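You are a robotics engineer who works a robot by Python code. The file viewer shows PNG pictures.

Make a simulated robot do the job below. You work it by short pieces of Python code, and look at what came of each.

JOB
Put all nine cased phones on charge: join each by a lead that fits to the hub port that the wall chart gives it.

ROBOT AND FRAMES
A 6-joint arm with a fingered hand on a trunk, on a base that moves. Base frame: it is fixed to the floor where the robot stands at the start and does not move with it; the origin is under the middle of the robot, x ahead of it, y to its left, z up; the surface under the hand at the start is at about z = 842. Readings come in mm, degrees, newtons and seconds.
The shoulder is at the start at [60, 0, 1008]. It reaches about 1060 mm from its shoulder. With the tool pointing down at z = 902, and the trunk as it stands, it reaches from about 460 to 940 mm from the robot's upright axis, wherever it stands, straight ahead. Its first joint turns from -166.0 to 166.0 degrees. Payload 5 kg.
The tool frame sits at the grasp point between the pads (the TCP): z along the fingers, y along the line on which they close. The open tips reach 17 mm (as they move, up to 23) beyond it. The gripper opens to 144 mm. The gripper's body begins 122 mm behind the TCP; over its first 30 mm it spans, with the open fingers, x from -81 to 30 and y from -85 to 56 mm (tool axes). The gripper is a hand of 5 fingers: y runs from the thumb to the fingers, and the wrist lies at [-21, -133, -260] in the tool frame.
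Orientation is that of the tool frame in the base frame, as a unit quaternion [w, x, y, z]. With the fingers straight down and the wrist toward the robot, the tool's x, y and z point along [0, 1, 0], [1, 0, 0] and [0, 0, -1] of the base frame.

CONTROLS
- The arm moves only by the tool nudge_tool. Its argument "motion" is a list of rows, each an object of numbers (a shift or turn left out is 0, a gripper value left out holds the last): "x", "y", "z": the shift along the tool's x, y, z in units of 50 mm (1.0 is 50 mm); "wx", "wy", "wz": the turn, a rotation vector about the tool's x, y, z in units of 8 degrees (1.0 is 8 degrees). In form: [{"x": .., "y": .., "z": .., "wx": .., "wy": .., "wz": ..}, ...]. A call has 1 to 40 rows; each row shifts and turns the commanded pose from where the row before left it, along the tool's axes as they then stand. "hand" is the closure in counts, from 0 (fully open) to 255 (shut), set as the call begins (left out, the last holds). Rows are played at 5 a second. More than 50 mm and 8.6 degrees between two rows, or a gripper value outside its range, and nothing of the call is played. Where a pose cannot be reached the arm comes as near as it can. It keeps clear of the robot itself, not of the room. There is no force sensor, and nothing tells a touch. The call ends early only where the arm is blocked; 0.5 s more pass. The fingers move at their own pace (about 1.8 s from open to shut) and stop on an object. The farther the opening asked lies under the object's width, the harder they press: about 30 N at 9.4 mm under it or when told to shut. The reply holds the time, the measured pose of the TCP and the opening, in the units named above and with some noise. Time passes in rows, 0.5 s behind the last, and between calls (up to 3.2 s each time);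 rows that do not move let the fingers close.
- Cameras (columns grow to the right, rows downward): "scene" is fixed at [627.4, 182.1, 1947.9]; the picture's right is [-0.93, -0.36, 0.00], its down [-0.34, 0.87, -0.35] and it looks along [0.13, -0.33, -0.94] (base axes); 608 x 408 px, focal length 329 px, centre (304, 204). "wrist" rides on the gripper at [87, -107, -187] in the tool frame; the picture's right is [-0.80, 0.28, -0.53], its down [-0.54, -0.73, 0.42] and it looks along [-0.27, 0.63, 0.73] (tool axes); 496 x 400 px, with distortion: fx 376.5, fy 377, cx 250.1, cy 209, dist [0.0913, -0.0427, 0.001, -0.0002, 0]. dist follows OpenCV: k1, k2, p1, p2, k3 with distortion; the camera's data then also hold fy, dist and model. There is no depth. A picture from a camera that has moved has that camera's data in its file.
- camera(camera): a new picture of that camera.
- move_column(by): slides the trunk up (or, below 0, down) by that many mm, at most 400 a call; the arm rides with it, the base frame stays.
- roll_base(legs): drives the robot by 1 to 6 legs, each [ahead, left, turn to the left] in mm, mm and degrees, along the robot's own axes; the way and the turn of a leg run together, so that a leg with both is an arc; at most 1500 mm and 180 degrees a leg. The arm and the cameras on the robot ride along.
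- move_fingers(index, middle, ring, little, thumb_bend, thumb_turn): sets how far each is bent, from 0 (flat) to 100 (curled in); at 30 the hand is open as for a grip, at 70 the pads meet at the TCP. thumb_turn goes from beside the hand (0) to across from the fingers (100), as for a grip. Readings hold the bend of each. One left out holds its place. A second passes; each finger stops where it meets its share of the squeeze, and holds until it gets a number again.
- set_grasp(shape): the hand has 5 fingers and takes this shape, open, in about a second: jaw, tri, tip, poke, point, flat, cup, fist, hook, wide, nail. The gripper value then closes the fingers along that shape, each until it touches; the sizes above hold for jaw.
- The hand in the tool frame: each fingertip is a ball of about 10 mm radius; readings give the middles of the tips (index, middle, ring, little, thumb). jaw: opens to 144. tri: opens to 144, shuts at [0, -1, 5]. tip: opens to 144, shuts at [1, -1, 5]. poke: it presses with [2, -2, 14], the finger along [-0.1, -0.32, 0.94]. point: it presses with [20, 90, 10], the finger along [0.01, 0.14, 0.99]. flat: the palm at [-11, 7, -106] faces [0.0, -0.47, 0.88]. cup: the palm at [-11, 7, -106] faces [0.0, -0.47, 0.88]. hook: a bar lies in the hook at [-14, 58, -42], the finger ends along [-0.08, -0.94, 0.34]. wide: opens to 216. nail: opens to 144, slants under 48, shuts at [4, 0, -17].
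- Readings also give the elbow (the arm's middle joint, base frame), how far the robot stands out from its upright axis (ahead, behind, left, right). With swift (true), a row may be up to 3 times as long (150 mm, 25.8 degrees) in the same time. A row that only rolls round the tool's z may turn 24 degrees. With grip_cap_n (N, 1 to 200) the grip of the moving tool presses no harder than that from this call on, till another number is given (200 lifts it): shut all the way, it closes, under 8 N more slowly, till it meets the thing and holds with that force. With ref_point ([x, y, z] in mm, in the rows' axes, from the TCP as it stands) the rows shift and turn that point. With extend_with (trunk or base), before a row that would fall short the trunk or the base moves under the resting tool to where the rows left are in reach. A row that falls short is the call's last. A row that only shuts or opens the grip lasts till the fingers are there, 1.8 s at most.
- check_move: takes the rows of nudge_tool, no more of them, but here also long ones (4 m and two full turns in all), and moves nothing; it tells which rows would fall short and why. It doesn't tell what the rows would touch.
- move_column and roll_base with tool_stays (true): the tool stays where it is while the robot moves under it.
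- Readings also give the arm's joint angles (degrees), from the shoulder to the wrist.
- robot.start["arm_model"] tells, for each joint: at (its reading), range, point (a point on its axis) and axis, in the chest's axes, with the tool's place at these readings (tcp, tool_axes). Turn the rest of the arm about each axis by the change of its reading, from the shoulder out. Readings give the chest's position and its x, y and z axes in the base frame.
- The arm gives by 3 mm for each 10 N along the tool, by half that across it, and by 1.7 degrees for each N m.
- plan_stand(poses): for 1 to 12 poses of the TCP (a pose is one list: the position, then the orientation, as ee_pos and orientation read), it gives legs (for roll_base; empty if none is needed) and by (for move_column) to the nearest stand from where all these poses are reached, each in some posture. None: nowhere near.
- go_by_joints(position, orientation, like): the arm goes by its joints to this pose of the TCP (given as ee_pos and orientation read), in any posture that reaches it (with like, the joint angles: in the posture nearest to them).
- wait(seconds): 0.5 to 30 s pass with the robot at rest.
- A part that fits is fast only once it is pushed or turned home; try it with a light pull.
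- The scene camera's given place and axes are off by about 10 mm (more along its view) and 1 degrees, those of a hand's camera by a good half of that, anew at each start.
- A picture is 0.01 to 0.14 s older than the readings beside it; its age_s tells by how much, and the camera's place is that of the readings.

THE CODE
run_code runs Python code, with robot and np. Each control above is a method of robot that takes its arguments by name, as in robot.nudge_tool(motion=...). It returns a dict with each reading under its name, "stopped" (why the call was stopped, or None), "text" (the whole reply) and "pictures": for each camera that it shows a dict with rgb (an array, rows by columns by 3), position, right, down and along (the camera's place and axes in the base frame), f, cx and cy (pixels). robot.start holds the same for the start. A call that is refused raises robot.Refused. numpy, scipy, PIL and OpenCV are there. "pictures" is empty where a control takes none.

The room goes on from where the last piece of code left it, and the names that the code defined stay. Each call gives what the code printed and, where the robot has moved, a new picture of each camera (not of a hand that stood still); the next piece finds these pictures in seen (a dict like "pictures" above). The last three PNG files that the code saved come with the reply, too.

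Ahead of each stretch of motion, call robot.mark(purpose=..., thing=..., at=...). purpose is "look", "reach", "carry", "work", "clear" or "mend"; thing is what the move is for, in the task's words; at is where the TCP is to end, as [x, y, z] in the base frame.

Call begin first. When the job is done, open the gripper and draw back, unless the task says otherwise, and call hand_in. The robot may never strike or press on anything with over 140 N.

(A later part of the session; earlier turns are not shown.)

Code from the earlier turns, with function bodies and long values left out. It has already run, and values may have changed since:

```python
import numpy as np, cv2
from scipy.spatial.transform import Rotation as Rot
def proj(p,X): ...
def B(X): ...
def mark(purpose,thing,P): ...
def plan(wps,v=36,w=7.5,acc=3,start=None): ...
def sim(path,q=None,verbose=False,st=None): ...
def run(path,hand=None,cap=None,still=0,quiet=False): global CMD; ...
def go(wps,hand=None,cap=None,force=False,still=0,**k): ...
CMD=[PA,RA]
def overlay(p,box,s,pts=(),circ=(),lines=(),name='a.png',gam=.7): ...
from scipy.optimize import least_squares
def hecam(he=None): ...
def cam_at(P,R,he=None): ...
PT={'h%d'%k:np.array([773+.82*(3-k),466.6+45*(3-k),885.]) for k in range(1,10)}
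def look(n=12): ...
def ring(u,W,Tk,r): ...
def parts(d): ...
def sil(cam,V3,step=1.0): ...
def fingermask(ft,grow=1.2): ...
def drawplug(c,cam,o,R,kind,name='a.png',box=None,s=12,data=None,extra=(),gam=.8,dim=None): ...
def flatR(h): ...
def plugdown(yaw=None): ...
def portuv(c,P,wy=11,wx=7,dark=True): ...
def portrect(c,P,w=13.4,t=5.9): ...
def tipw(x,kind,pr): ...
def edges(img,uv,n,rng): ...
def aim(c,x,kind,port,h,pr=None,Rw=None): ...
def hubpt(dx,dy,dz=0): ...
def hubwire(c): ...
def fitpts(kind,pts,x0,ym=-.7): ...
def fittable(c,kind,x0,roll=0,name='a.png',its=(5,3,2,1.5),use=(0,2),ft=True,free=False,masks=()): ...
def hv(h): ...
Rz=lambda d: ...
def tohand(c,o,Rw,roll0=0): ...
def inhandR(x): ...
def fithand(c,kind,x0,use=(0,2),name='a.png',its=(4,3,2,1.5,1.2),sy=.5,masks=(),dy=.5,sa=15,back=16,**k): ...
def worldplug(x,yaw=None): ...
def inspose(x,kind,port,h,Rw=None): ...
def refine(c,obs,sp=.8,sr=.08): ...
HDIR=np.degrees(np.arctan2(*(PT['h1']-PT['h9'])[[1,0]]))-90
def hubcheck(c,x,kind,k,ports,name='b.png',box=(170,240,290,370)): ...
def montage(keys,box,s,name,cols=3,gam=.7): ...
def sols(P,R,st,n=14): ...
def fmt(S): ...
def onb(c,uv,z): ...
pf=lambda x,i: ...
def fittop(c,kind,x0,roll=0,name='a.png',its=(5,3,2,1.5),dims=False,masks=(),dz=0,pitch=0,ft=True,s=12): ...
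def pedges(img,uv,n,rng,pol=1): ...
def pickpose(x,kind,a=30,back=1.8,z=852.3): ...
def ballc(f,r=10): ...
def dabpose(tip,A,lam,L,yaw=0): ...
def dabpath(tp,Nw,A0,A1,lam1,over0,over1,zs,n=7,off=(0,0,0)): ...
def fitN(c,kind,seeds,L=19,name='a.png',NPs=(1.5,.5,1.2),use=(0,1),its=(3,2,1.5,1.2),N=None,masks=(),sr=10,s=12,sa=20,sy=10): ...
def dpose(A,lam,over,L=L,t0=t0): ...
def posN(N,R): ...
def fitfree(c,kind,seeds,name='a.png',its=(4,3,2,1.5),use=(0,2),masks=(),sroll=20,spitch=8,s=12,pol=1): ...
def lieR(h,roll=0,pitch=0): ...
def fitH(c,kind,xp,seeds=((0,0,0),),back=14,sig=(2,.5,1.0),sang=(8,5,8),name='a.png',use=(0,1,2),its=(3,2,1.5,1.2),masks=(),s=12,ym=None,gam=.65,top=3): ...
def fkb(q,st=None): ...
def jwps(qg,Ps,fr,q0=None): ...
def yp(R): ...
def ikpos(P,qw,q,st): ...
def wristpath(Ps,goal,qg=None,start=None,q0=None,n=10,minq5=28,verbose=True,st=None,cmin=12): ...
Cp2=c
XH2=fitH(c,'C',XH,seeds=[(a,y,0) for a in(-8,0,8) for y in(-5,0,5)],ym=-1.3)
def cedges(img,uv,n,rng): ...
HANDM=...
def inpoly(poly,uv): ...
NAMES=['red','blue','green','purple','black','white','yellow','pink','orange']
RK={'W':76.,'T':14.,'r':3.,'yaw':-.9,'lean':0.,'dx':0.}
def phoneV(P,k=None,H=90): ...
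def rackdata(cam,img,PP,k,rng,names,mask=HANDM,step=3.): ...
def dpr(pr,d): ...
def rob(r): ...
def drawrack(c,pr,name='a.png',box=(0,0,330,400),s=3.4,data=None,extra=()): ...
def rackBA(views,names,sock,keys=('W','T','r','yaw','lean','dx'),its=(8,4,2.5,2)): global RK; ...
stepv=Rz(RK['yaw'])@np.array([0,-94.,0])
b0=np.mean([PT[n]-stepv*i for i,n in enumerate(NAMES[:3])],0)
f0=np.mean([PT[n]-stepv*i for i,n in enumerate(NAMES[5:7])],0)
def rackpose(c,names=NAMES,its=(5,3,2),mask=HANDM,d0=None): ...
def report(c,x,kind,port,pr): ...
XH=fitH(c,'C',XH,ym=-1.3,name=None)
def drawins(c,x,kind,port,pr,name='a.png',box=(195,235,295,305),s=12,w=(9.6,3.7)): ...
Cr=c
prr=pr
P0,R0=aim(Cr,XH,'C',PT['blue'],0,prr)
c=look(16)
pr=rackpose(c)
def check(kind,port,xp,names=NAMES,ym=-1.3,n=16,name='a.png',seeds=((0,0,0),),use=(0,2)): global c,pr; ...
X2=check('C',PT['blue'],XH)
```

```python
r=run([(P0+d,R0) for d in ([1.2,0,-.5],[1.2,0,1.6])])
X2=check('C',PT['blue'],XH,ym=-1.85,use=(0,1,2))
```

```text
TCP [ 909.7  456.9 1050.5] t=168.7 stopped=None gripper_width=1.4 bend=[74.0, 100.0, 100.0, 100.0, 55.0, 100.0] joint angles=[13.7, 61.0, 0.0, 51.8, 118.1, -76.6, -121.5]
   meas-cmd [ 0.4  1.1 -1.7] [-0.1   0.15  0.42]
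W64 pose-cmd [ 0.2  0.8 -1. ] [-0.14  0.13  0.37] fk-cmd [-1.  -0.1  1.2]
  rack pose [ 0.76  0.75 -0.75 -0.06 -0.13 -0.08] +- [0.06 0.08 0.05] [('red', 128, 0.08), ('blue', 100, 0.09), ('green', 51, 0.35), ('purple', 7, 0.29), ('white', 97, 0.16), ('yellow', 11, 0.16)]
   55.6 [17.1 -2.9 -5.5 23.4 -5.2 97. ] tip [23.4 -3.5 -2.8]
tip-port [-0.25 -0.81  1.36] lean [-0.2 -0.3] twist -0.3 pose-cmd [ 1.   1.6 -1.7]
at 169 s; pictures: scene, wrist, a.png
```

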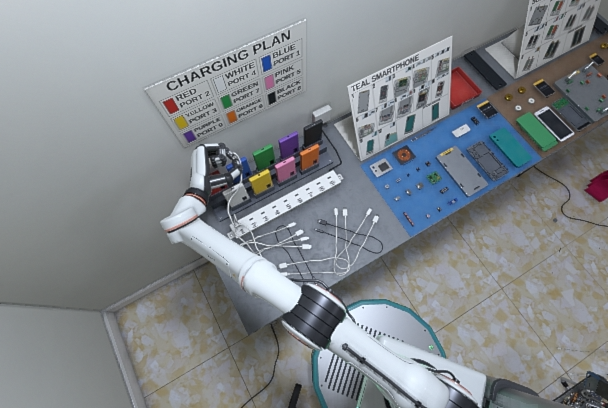

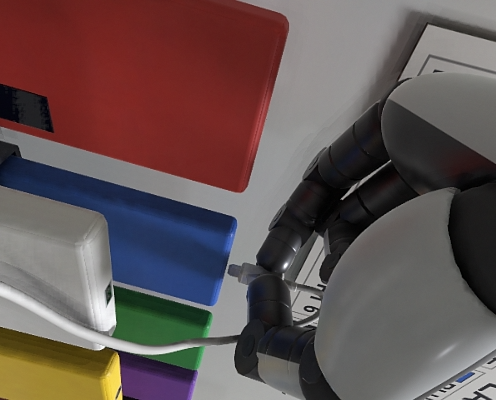

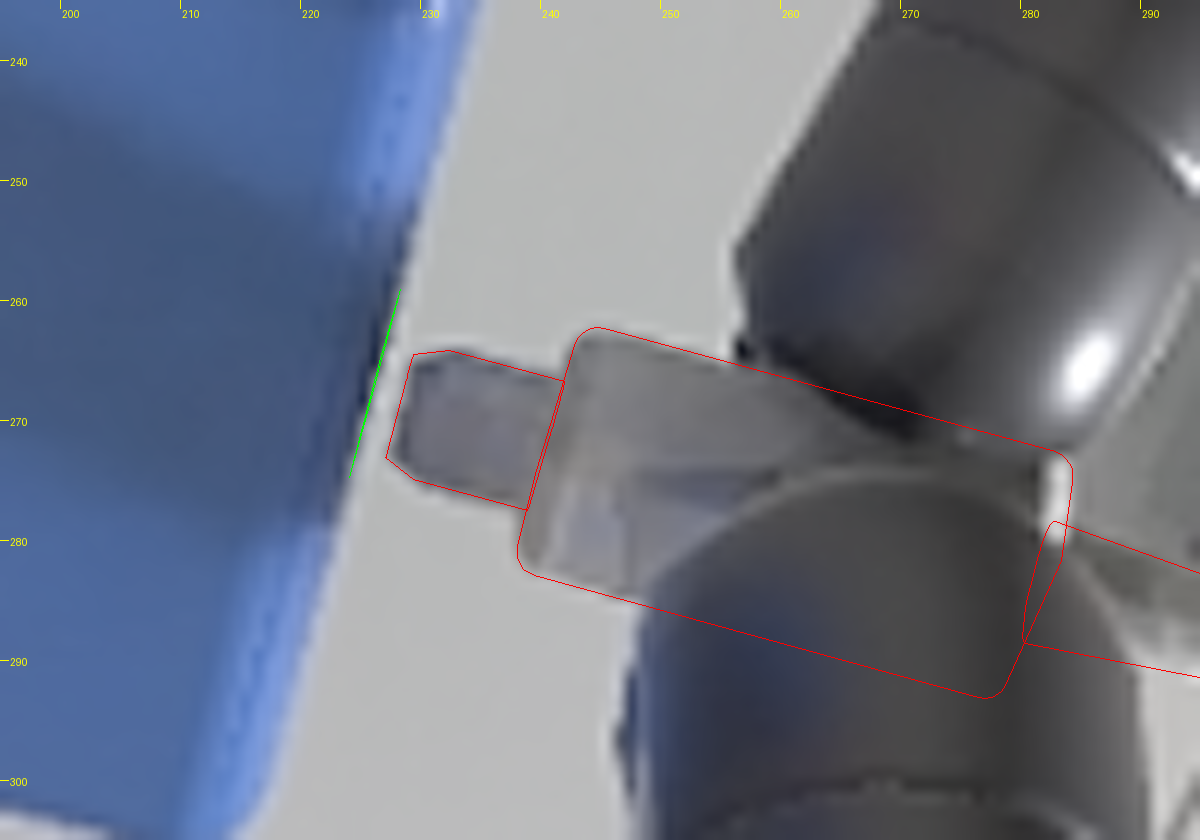

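```python
P1=CMD[0]+[.75,.15,0]
r=run([(P1+[0,0,z],R0) for z in (0,-1.5,-3,-4.3)])
X2=check('C',PT['blue'],X2,ym=-1.85)
```

```text
TCP [ 911.   458.  1048.1] t=169.9 stopped=None gripper_width=1.8 bend=[74.0, 100.0, 100.0, 100.0, 54.0, 100.0] joint angles=[13.7, 61.6, 0.0, 51.1, 118.1, -76.5, -121.7]
   meas-cmd [1.  2.  0.2] [-0.1   0.15  0.42]
W65 pose-cmd [1.  1.7 0.2] [-0.17  0.11  0.34] fk-cmd [0.  0.8 2.6]
  rack pose [ 0.7   0.2   0.32 -0.02 -0.11 -0.06] +- [0.06 0.07 0.05] [('red', 135, 0.1), ('blue', 100, 0.08), ('green', 51, 0.34), ('purple', 6, 0.38), ('white', 99, 0.13), ('yellow', 11, 0.13)]
   36.8 [16.9 -4.1 -5.7 24.2 -9.3 95.6] tip [23.1 -5.2 -2.9]
tip-port [-0.47 -0.53 -0.46] lean [-4.2 -1.5] twist 1.0 pose-cmd [1.7 1.9 0.6]
at 170 s; pictures: scene, wrist, a.png
```

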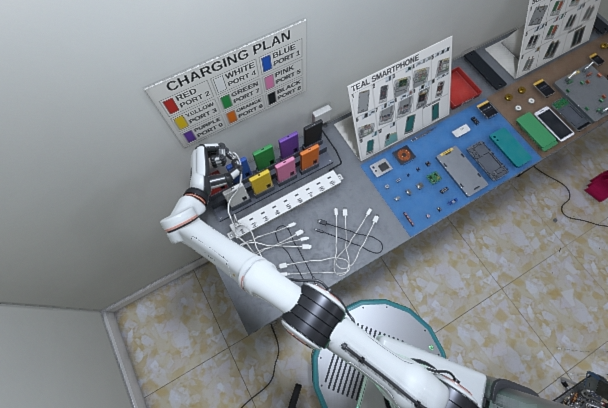

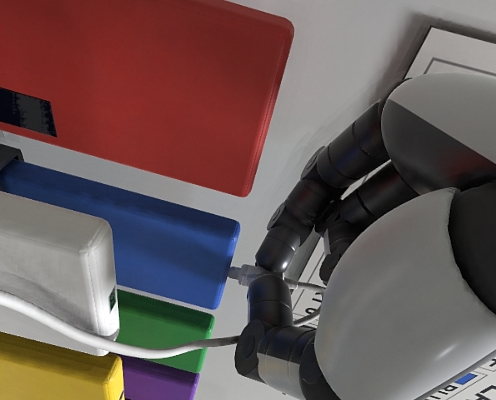

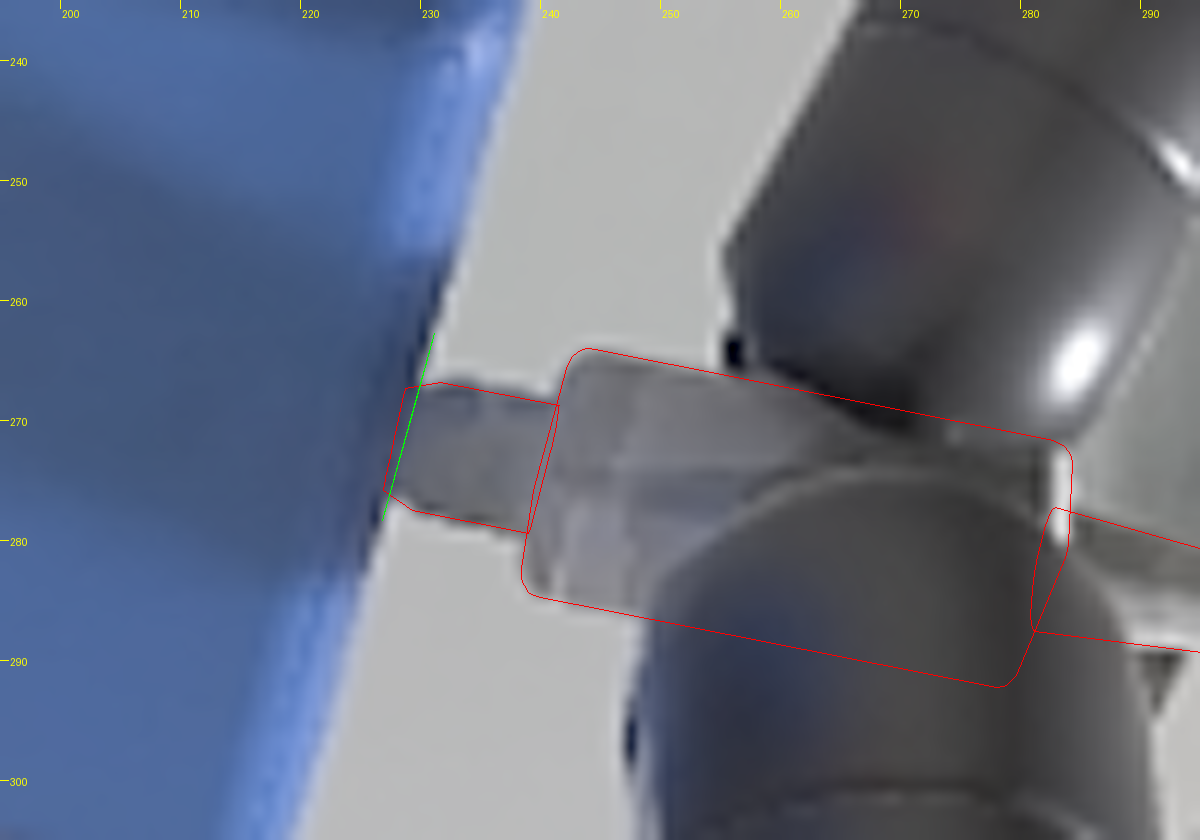

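```python
r=run([(P0+d,R0) for d in ([.9,0,-2.7],[0,0,-2.9],[-.2,0,-4],[-.2,.4,-5],[-.2,1.0,-5.8],[-.2,.2,-6.4])],hand=255,cap=22); print(r['fingertips'])
X2=check('C',PT['blue'],XH,ym=-1.85)
```

```text
TCP [ 912.1  457.9 1047.7] t=171.3 stopped=None gripper_width=0.6 bend=[74.0, 100.0, 100.0, 100.0, 55.0, 100.0] joint angles=[13.7, 61.7, 0.0, 51.3, 117.8, -76.7, -120.8]
   meas-cmd [4.3 1.8 3.5] [ 0.   -0.2   0.16]
[[15.1, 8.9, -14.2], [-12.7, -3.3, -83.2], [-34.7, -5.6, -93.8], [-51.9, -8.7, -99.2], [0.9, -10.9, -18.8]]
W66 pose-cmd [4.1 1.8 2.7] [ 0.02 -0.26  0.16] fk-cmd [1.8 0.  4.7]
  rack pose [ 0.06  0.7  -0.14 -0.08 -0.13  0.01] +- [0.06 0.06 0.06] [('red', 139, 0.16), ('blue', 98, 0.12), ('green', 50, 0.48), ('purple', 6, 0.65), ('white', 102, 0.17), ('yellow', 11, 0.14)]
   8.9 [17.4 -2.5 -7.  17.1 -3.1 93.4] tip [24.  -2.9 -5. ]
tip-port [ 2.13  2.73 -1.93] lean [1.7 6.3] twist 3.8 pose-cmd [4.2 2.5 2.6]
at 171 s; pictures: scene, wrist, a.png
```

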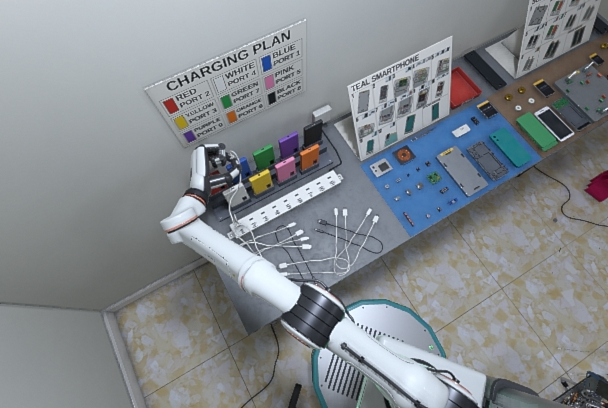

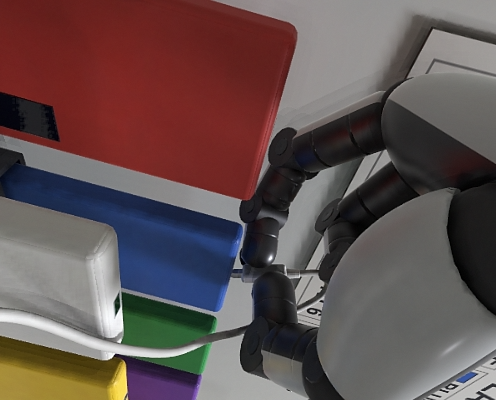

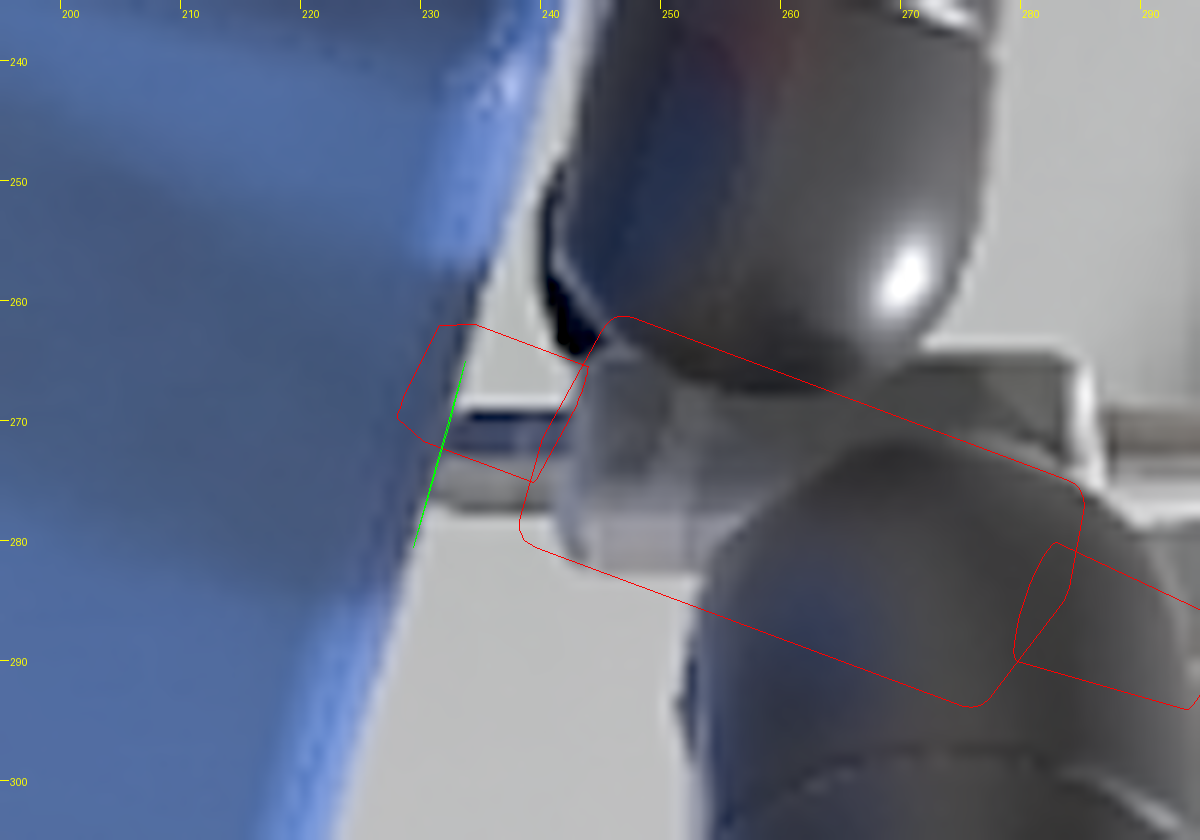

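```python
mark('mend','phone plug into the blue phone',P0+[0,0,-1.5])
r=run([(P0+d,R0) for d in ([-.2,.2,-5.5],[-.2,.2,-4],[-.2,0,-2.5],[0,0,-1.8])],hand=255,cap=8,still=1); print(r['fingertips'])
c=look(16); pr=rackpose(c); overlay(c,(205,225,305,305),11,name='a.png',gam=.65,lines=[portrect(cam_at(*pr),PT['blue'],9.6,3.7)])
```

```text
TCP [ 909.4  456.7 1047. ] t=172.8 stopped=None gripper_width=1.3 bend=[74.0, 99.0, 100.0, 100.0, 54.0, 100.0] joint angles=[13.7, 61.3, 0.0, 51.8, 118.0, -76.5, -121.3]
   meas-cmd [ 1.3  0.8 -1.8] [-0.29  0.17  0.26]
[[5.2, 10.8, -14.8], [-11.6, -5.1, -78.3], [-34.9, -6.7, -89.2], [-51.8, -9.5, -97.0], [2.5, -14.3, -16.8]]
W67 pose-cmd [ 1.4  0.9 -1.3] [-0.27  0.15  0.27] fk-cmd [0.2 0.1 0.4]
  rack pose [ 0.94  0.49  0.18  0.03 -0.13 -0.  ] +- [0.06 0.08 0.05] [('red', 131, 0.09), ('blue', 98, 0.08), ('green', 50, 0.38), ('purple', 7, 0.13), ('white', 102, 0.15), ('yellow', 11, 0.11)]
at 173 s; pictures: scene, wrist, a.png
```

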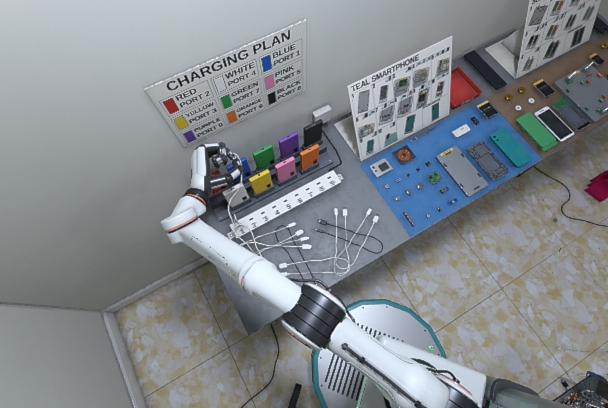

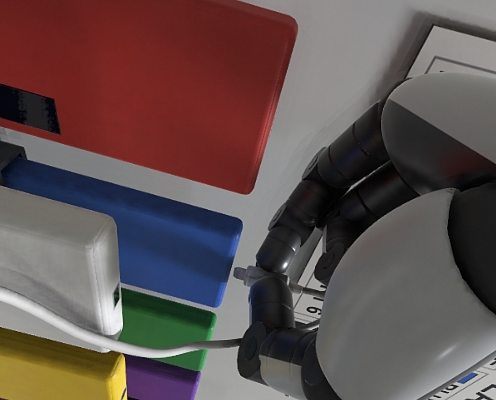

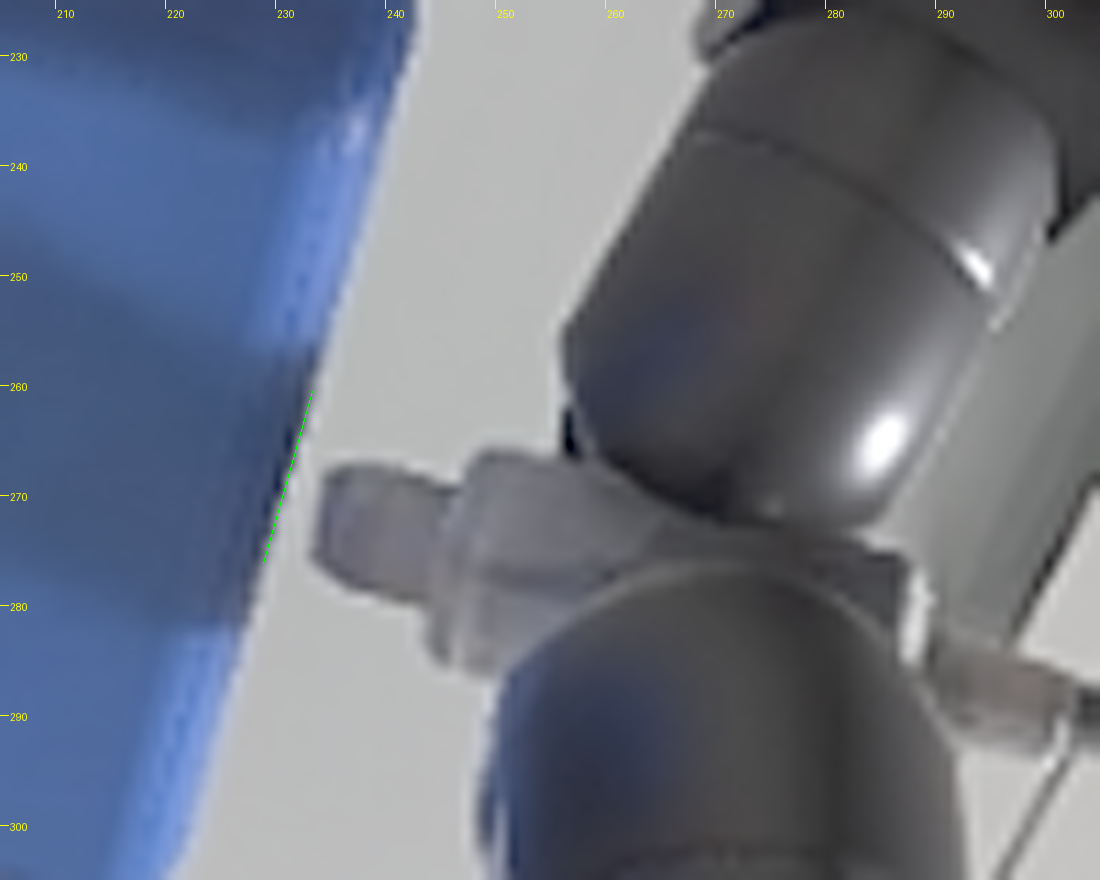

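```python
r=run([(CMD[0]+[0,0,2.5],R0)],hand=255,cap=13,still=2); print(r['fingertips'])
c=look(24); pr=rackpose(c)
xp=XH.copy(); xp[:3]-=inhandR(XH)[:,0]*3
for ym in(-1.3,-2.1,-2.9):
    X2=fitH(c,'C',xp,back=12,ym=ym,sig=(2,.1,1.5),seeds=[(0,0,0),(4,0,6),(-4,0,-6)],top=1,name=None); report(c,X2,'C',PT['blue'],pr)
X2=fitH(c,'C',xp,back=12,ym=-2.1,sig=(2,.1,1.5),seeds=[(0,0,0),(4,0,6),(-4,0,-6)],top=1,s=14)
```

```text
TCP [ 908.6  457.8 1050.1] t=173.5 stopped=None gripper_width=1.4 bend=[74.0, 100.0, 100.0, 100.0, 54.0, 100.0] joint angles=[13.6, 60.9, 0.0, 52.1, 118.0, -76.6, -121.3]
   meas-cmd [ 0.6  1.9 -1.2] [-0.29  0.17  0.26]
[[5.2, 10.8, -14.8], [-12.5, -3.4, -81.5], [-36.4, -5.6, -91.6], [-52.0, -7.8, -99.0], [2.5, -14.3, -16.8]]
W68 pose-cmd [ 1.   1.8 -0.7] [-0.26  0.12  0.32] fk-cmd [-0.6  1.   1.3]
  rack pose [ 0.44  0.39 -0.33  0.02 -0.14 -0.03] +- [0.06 0.08 0.05] [('red', 130, 0.1), ('blue', 99, 0.1), ('green', 51, 0.33), ('purple', 7, 0.13), ('white', 99, 0.17), ('yellow', 12, 0.17)]
   54.3 [13.4 -2.4 -5.  24.6 -5.2 96. ] tip [19.6 -3.  -2.2]
tip-port [-0.57 -2.21  4.43] lean [ 0.  -1.6] twist 0.6 pose-cmd [ 1.4  2.2 -1. ]
   55.4 [13.6 -2.8 -5.6 27.9 -3.3 95.9] tip [19.6 -3.2 -2.3]
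tip-port [-0.76 -2.06  4.47] lean [ 2.2 -4.7] twist 0.4 pose-cmd [ 1.4  2.2 -1. ]
   54.8 [13.9 -3.3 -6.4 29.6 -2.1 95.5] tip [19.9 -3.6 -2.9]
tip-port [-1.2  -1.46  4.45] lean [ 3.6 -6.3] twist 0.6 pose-cmd [ 1.4  2.2 -1. ]
   55.4 [13.6 -2.8 -5.6 27.9 -3.3 95.9] tip [19.6 -3.2 -2.3]
at 174 s; pictures: scene, wrist, a.png
```

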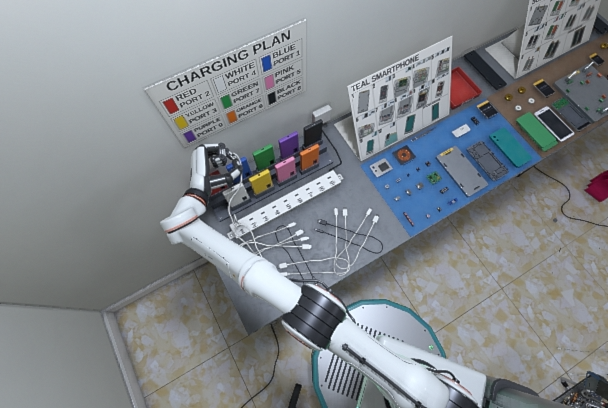

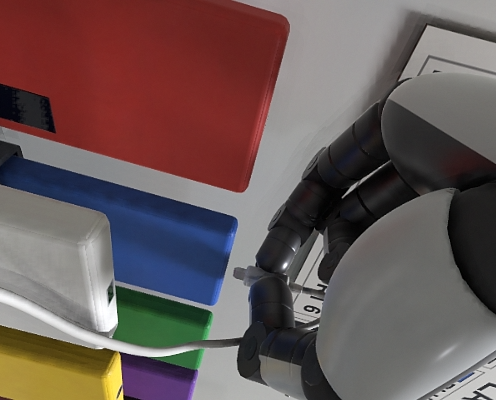

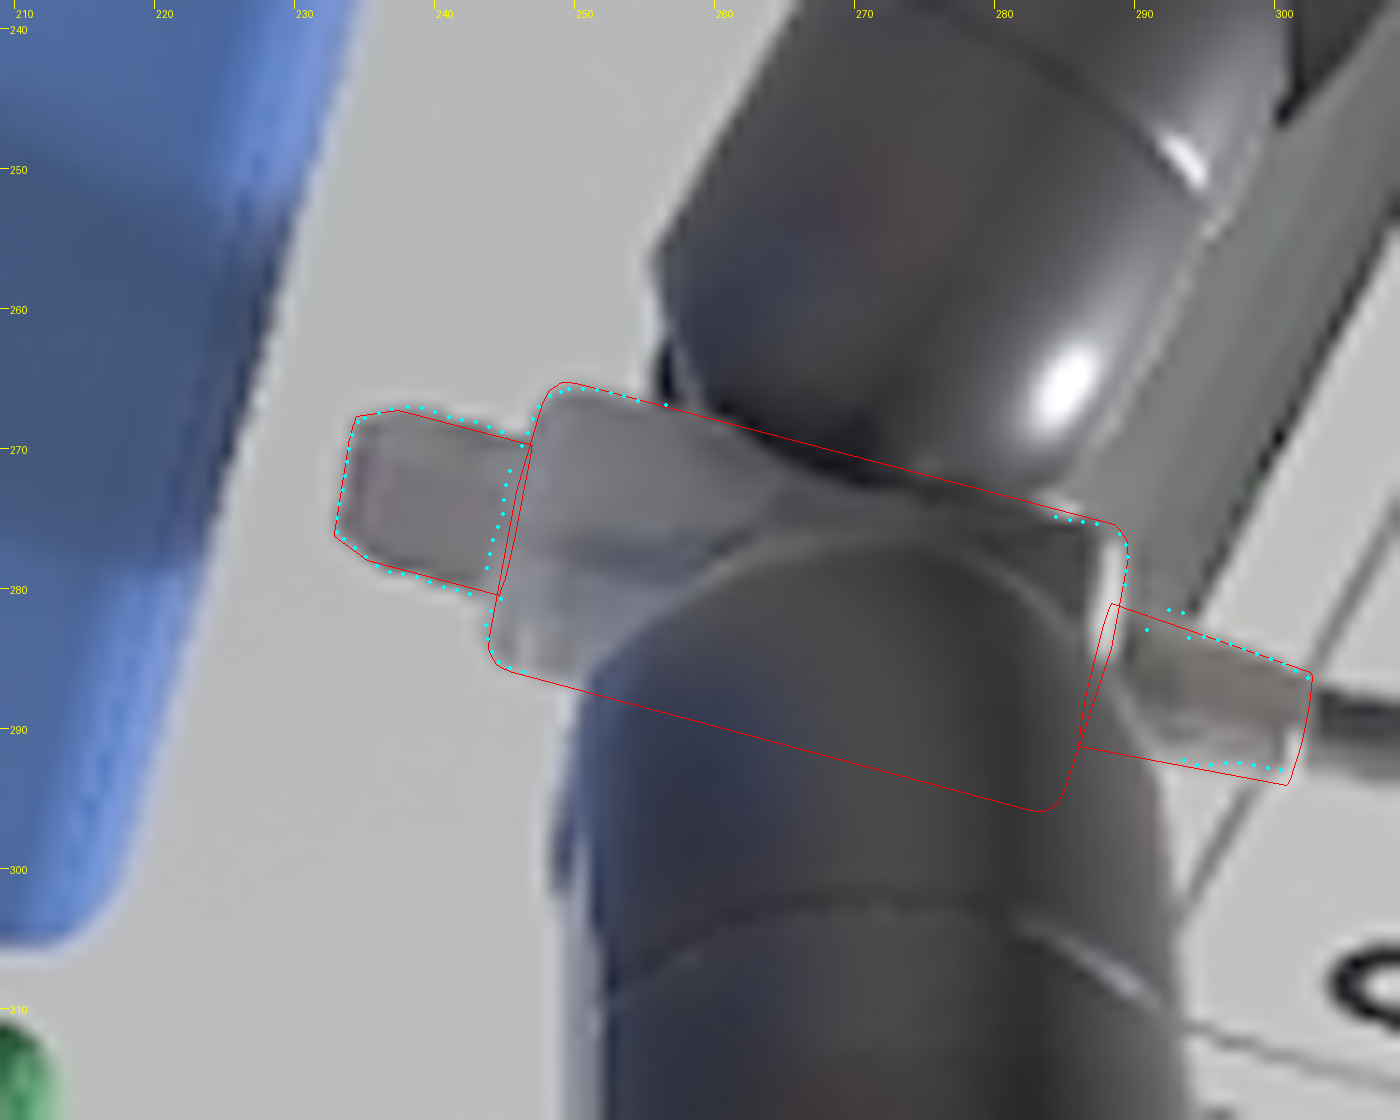

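```python
XH=fitH(c,'C',np.r_[xp[:3],23,-6,94],back=12,ym=-2.0,sig=(2,.15,1.5),sang=(1.2,1.2,2),top=1,name=None); e=report(c,XH,'C',PT['blue'],pr)
mark('work','phone plug into the blue phone',CMD[0]-e+[0,0,-7])
P1=CMD[0]-e
r=run([(P1+[0,0,3],R0),(P1+[0,0,.9],R0)])
c=look(20); pr=rackpose(c); e=report(c,XH,'C',PT['blue'],pr); drawins(c,XH,'C',PT['blue'],pr,box=(210,245,290,305),s=14)
```

```text
50.2 [14.  -3.2 -6.3 23.3 -5.9 94.5] tip [20.3 -3.9 -3.6]
tip-port [-1.62 -0.74  4.32] lean [-0.8 -0.4] twist 2.2 pose-cmd [ 1.4  2.2 -1. ]
TCP [ 911.   456.6 1046.9] t=174.3 stopped=None gripper_width=1.4 bend=[74.0, 100.0, 100.0, 100.0, 54.0, 100.0] joint angles=[13.7, 61.5, 0.0, 51.5, 118.0, -76.6, -121.3]
   meas-cmd [ 1.3 -0.  -0.9] [-0.19 -0.01  0.08]
W69 pose-cmd [ 0.7  0.4 -0.5] [-0.24  0.08  0.12] fk-cmd [-0.8 -0.6  1.3]
  rack pose [ 0.34  1.17 -0.61 -0.01 -0.07  0.11] +- [0.06 0.07 0.06] [('red', 135, 0.12), ('blue', 97, 0.1), ('green', 50, 0.32), ('purple', 6, 0.37), ('white', 104, 0.19), ('yellow', 11, 0.2)]
tip-port [-0.41 -0.6   0.85] lean [-0.9 -0.4] twist 2.2 pose-cmd [ 1.   1.6 -1.1]
at 174 s; pictures: scene, wrist, a.png
```

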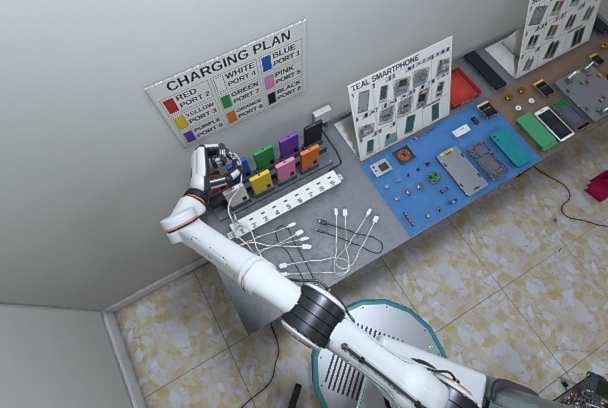

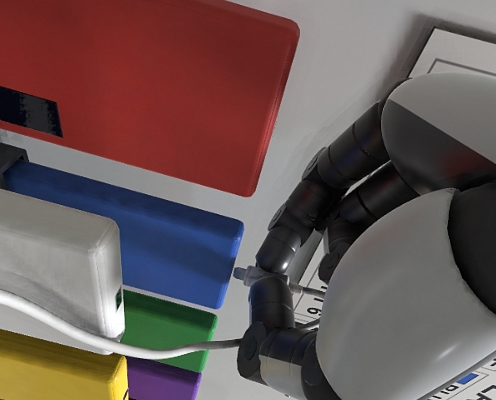

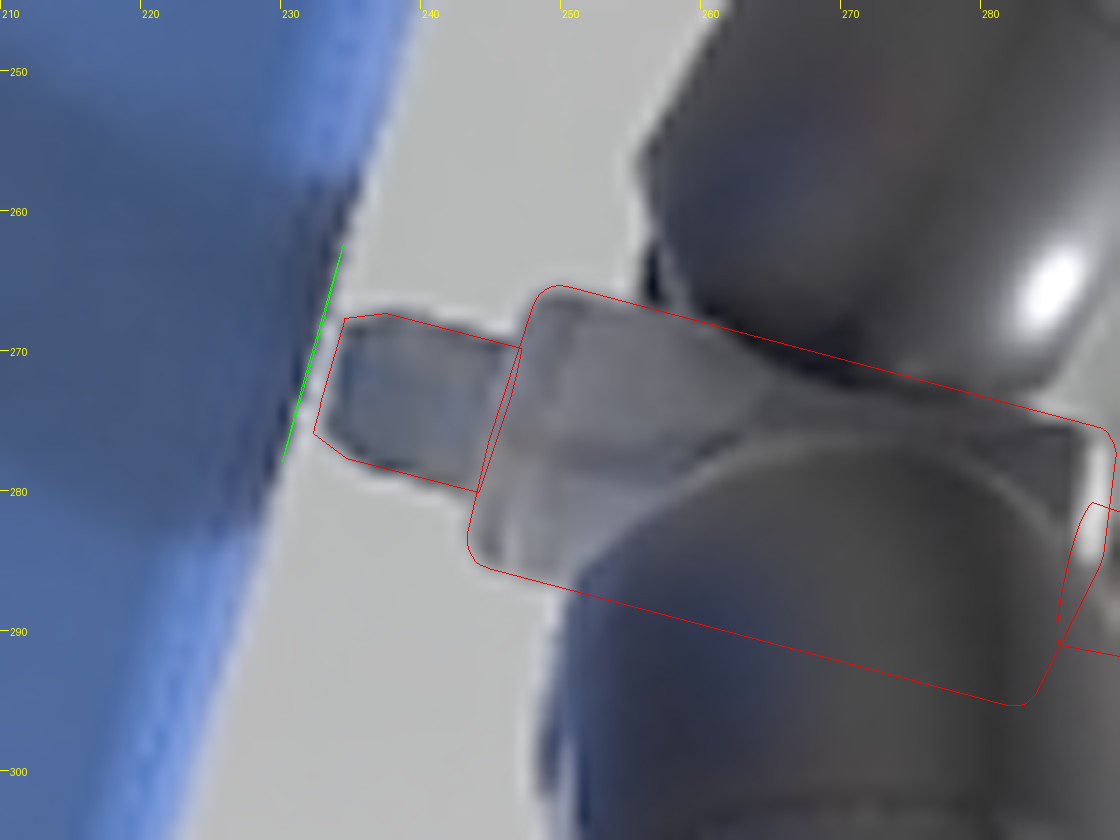

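```python
r=run([(CMD[0]-np.r_[e[:2],0]*1.15,R0)])
c=look(16); pr=rackpose(c); e=report(c,XH,'C',PT['blue'],pr)
if np.hypot(*e[:2])<.45:
    P1=CMD[0]-[0,0,e[2]]
    r=run([(P1+[0,0,z],R0) for z in (-.5,-1.8,-3)])
    X2=check('C',PT['blue'],XH,ym=-2.0)
```

```text
TCP [ 910.3  458.4 1047.3] t=174.8 stopped=None gripper_width=1.4 bend=[74.0, 100.0, 100.0, 100.0, 54.0, 100.0] joint angles=[13.6, 61.7, 0.0, 51.1, 118.1, -76.7, -121.4]
   meas-cmd [ 0.1  1.1 -0.5] [-0.19  0.19  0.38]
W70 pose-cmd [-0.1  1.2 -0.7] [-0.18  0.15  0.32] fk-cmd [-0.7  0.4  1.7]
  rack pose [ 1.11  0.83 -0.43 -0.02 -0.11 -0.04] +- [0.06 0.06 0.06] [('red', 140, 0.1), ('blue', 97, 0.09), ('green', 50, 0.34), ('purple', 6, 0.56), ('white', 103, 0.15), ('yellow', 11, 0.13)]
tip-port [0.05 0.59 0.78] lean [-0.9 -0.3] twist 2.2 pose-cmd [ 1.   2.1 -1.2]
at 175 s; pictures: scene, wrist
```

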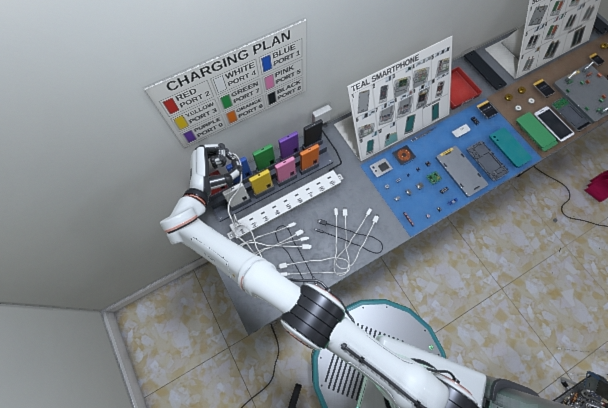

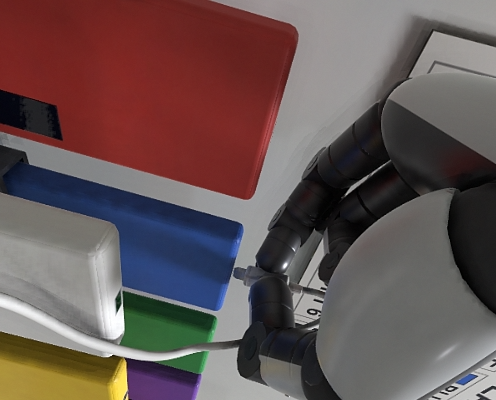

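```python
P1=CMD[0]-[0,0,e[2]]
r=run([(P1+[0,0,z],R0) for z in (-.5,-1.8,-3)])
X2=check('C',PT['blue'],XH,ym=-2.0)
```

```text
TCP [ 910.2  459.2 1044.4] t=176.0 stopped=None gripper_width=1.4 bend=[74.0, 100.0, 100.0, 100.0, 54.0, 100.0] joint angles=[13.6, 61.9, 0.0, 51.2, 118.0, -76.6, -121.2]
   meas-cmd [-0.   1.9  0.3] [-0.1   0.15  0.42]
W71 pose-cmd [0.6 1.  0.9] [-0.17  0.04  0.36] fk-cmd [-0.9  0.4  1.9]
  rack pose [ 0.52  1.18 -0.2  -0.03 -0.07 -0.05] +- [0.06 0.06 0.05] [('red', 141, 0.12), ('blue', 95, 0.08), ('green', 49, 0.37), ('purple', 6, 0.78), ('white', 107, 0.16), ('yellow', 11, 0.15)]
   37.8 [13.  -2.8 -6.3 27.  -3.9 91.2] tip [19.1 -3.3 -3.2]
tip-port [ 0.75 -0.11 -0.18] lean [ 1.5 -3.8] twist 5.1 pose-cmd [1.1 2.1 0.7]
at 176 s; pictures: scene, wrist, a.png
```

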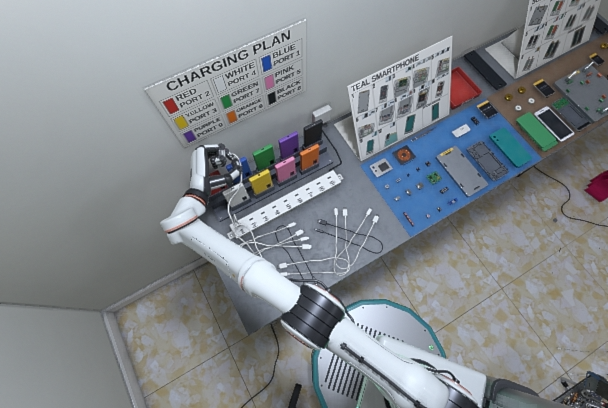

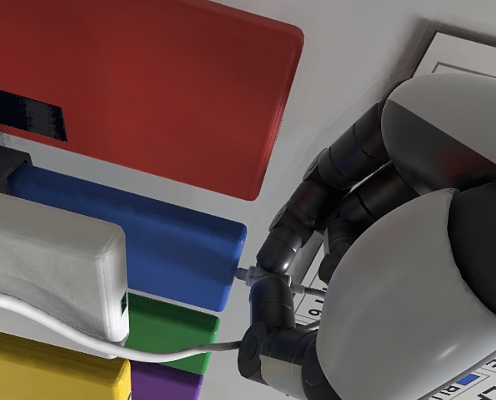

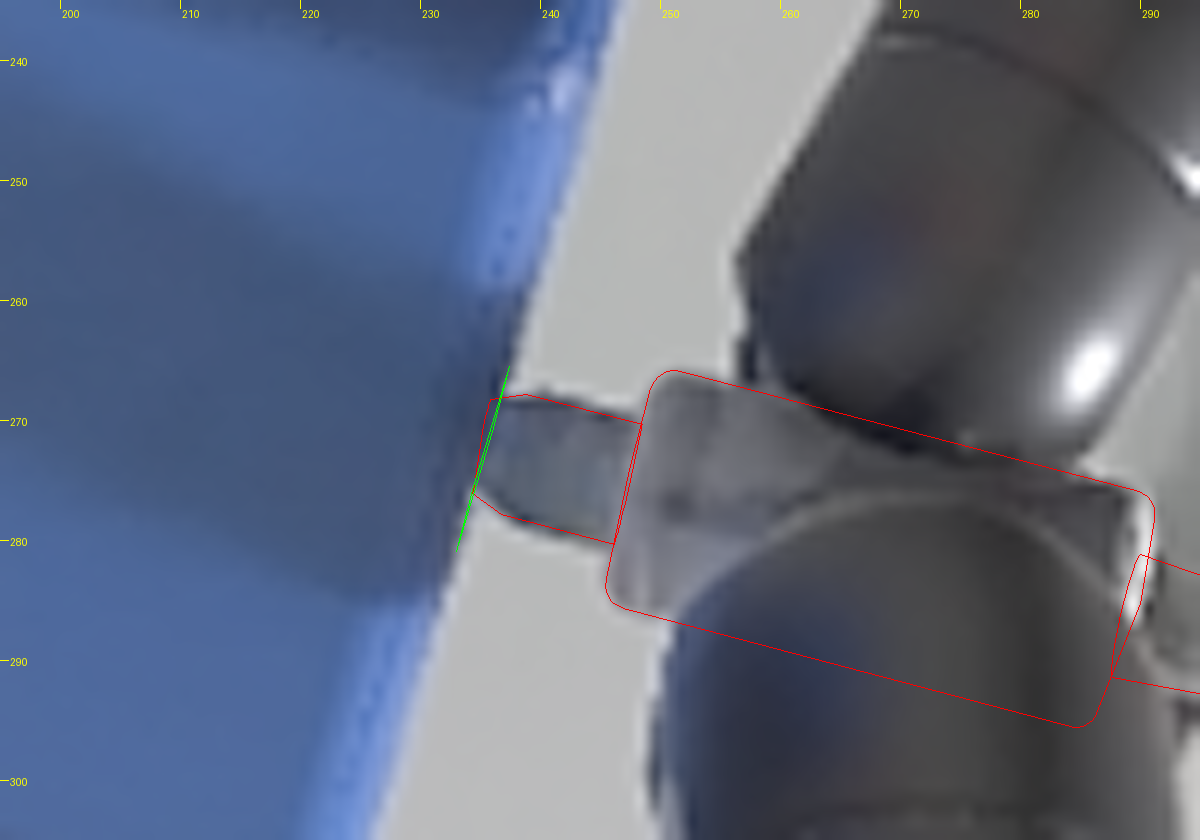

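```python
def tilted(x,kind,deg,axis):
    return Rot.from_rotvec(np.radians(deg)*np.array(axis,float)).as_matrix()@worldplug(x)
Cr,prr=c,pr
ax=R0[:,1]*[1,1,0]; ax/=np.linalg.norm(ax); Rt=tilted(XH,'C',20,Rz(HDIR)@[1,0,0]); print(Rt[:,0])
Pa,Ra=inspose(XH,'C',PT['blue']+[0,1.8,0],3.2,Rt); offs=np.array([1.2,2.0,-1.1]); print(yp(Ra))
path=plan([(CMD[0]+[0,0,6],None),(Pa-offs,Ra)],v=5,w=5,acc=2); ok,_=sim(path)
r=run(path)
c=look(24); pr=rackpose(c); X2=fitH(c,'C',XH,back=12,ym=-2.0,sig=(2,.15,1.5),sang=(1.2,1.2,2),top=1,name=None); e=report(c,X2,'C',PT['blue'],pr); drawins(c,X2,'C',PT['blue'],pr,box=(210,245,290,305),s=14)
```

```text
[ 0.01  0.34 -0.94]
[-89.  43.   7.]
  sim: rows 7 err 0.0 jump 3 margin 35 q5 65..77 clear 21 ('knuckle', 'wall') q [  17.   54.    0.   56.  129.  -65. -121.]
TCP [ 909.1  454.6 1044.9] t=178.0 stopped=None gripper_width=1.4 bend=[74.0, 100.0, 100.0, 100.0, 54.0, 100.0] joint angles=[17.4, 54.1, 0.0, 55.7, 128.9, -65.5, -121.2]
   meas-cmd [-0.   1.5 -0.4] [-0.06  0.17  0.1 ]
W72 pose-cmd [0.1 1.6 0.2] [-0.13  0.07  0.1 ] fk-cmd [-0.5 -0.4  0.6]
  rack pose [ 1.49  0.67 -0.37 -0.04 -0.04 -0.05] +- [0.07 0.05 0.08] [('red', 156, 0.13), ('blue', 61, 0.12), ('green', 32, 0.2), ('white', 88, 0.1), ('yellow', 18, 2.02)]
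   55.3 [13.6 -3.3 -6.6 23.9 -6.2 94.7] tip [19.9 -4.  -3.8]
tip-port [0.21 1.9  4.44] lean [ 0.  18.9] twist -0.2 pose-cmd [ 1.6  2.3 -0.2]
at 178 s; pictures: scene, wrist, a.png
```

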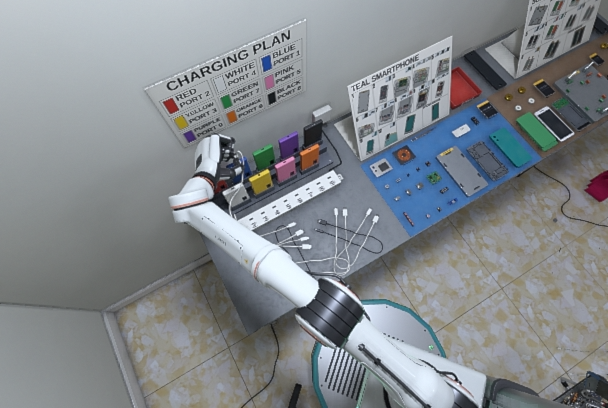

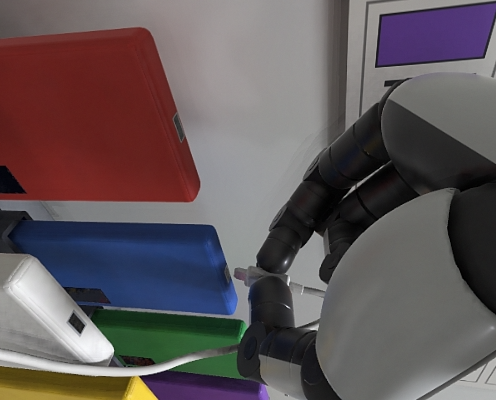

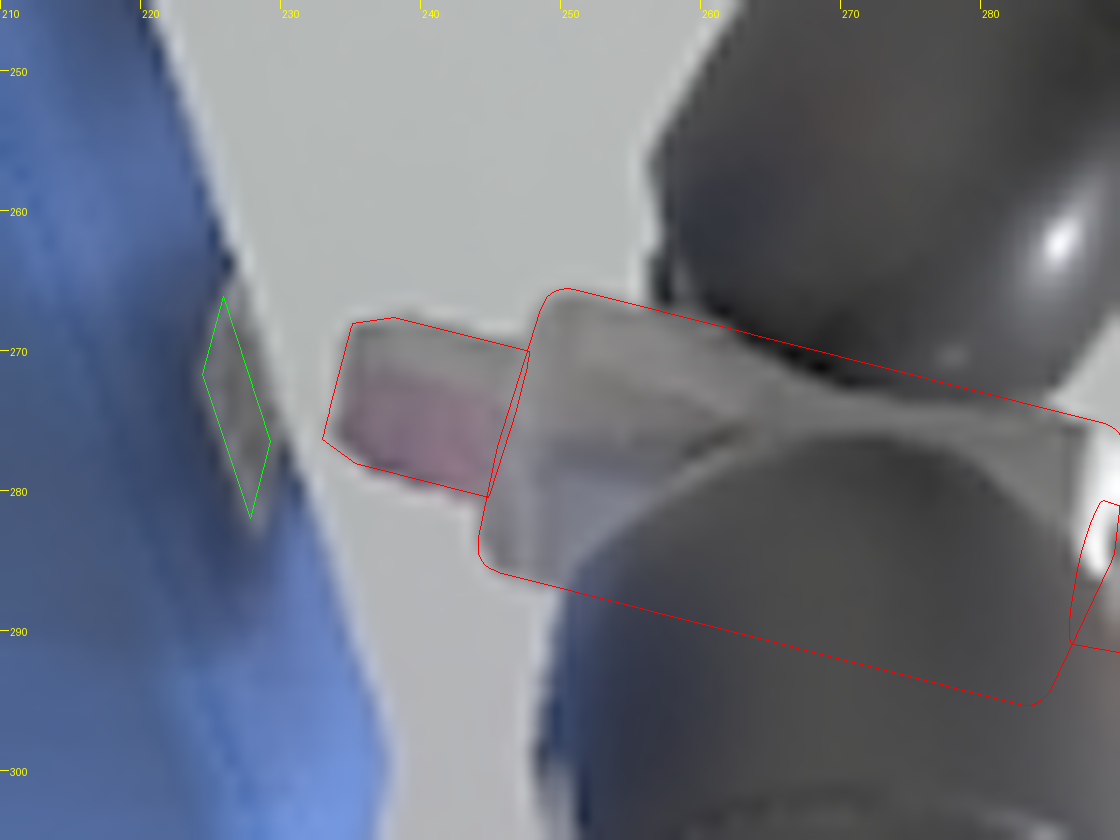

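```python
P1=CMD[0]-[.1,.3,e[2]]; R1=CMD[1].copy()
r=run([(P1+[0,0,z],R1) for z in (2.5,.8,-.4,-1.3)])
def check2(xp,port=None,kind='C',ym=-2.0,back=12,names=NAMES,sang=(3,3,2),box=(215,245,295,305)):
    global c,pr
    c=look(20); pr=rackpose(c,names); x=fitH(c,kind,xp,back=back,ym=ym,sig=(2,.15,1.5),sang=sang,top=1,name=None,use=(0,2)); e=report(c,x,kind,port,pr); drawins(c,x,kind,port,pr,box=box,s=14); return x,e
X3,e=check2(X2,PT['blue'])
```

```text
TCP [ 910.1  453.8 1041.1] t=179.4 stopped=None gripper_width=0.8 bend=[74.0, 100.0, 100.0, 100.0, 54.0, 100.0] joint angles=[17.4, 54.4, 0.0, 55.7, 128.5, -65.3, -120.9]
   meas-cmd [1.  1.1 1.5] [-0.1   0.07  0.14]
W73 pose-cmd [1.3 1.  1.6] [-0.12  0.01  0.16] fk-cmd [ 0.5 -0.   3.1]
  rack pose [ 0.95  0.84  0.38 -0.02 -0.02 -0.06] +- [0.07 0.05 0.09] [('red', 160, 0.12), ('blue', 54, 0.11), ('green', 30, 0.25), ('white', 92, 0.17), ('yellow', 16, 1.79)]
   35.3 [13.1 -3.7 -6.7 25.1 -8.1 93.8] tip [19.3 -4.7 -3.8]
tip-port [0.1  0.78 1.24] lean [-1.8 17.7] twist 0.7 pose-cmd [2.2 1.8 2. ]
at 179 s; pictures: scene, wrist, a.png
```

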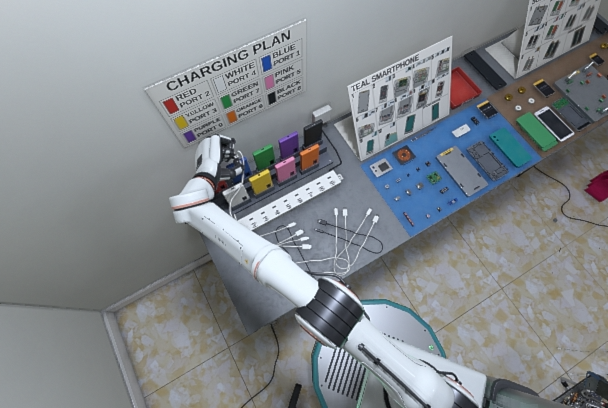

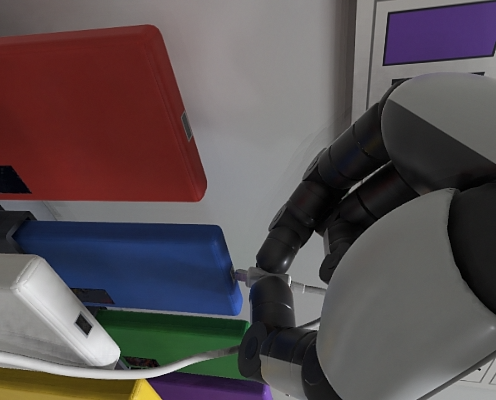

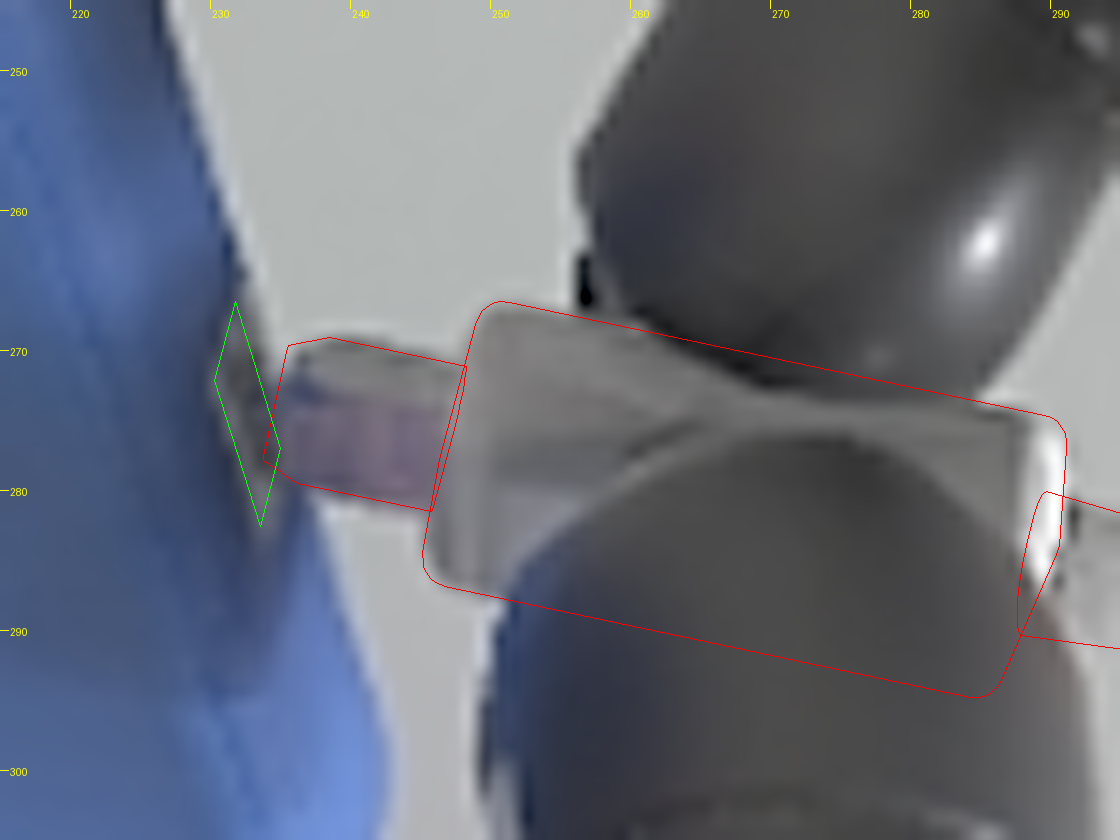

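```python
losv=X2[:3]+inhandR(X2)[:,0]*6.9-hecam()['position']; losv/=np.linalg.norm(losv)
X4=X2.copy(); X4[:3]+=losv*1.5
r=run([(P1+[-.5,.3,1.5],R1),(P1+[-1.5,1.0,3.2],R1),(P1+[-1.6,1.3,2.6],R1)])
c=look(20); pr=rackpose(c); X5=fitH(c,'C',X2,back=12,ym=-2.0,sig=(2,.15,1.5),sang=(1.2,1.2,2),top=1,name=None); X5[:3]+=losv*1.5; e=report(c,X5,'C',PT['blue'],pr)
```

```text
TCP [ 907.2  454.1 1042.9] t=180.3 stopped=None gripper_width=1.2 bend=[74.0, 100.0, 100.0, 100.0, 54.0, 100.0] joint angles=[17.3, 53.9, 0.0, 56.4, 128.5, -65.4, -120.7]
   meas-cmd [-0.2  0.1 -0.6] [-0.06  0.17  0.1 ]
W74 pose-cmd [ 0.7  0.2 -1. ] [-0.07  0.1   0.19] fk-cmd [-0.5 -1.   0.3]
  rack pose [ 1.08  0.83  0.13 -0.06 -0.02 -0.07] +- [0.07 0.05 0.09] [('red', 159, 0.13), ('blue', 59, 0.09), ('green', 30, 0.35), ('white', 93, 0.17), ('yellow', 18, 1.75)]
   46.0 [13.6 -3.4 -6.4 24.2 -6.6 95.2] tip [19.9 -4.2 -3.6]
tip-port [-0.65  0.32  1.36] lean [-0.5 18.6] twist -0.7 pose-cmd [ 1.8  1.  -0.9]
at 180 s; pictures: scene, wrist
```

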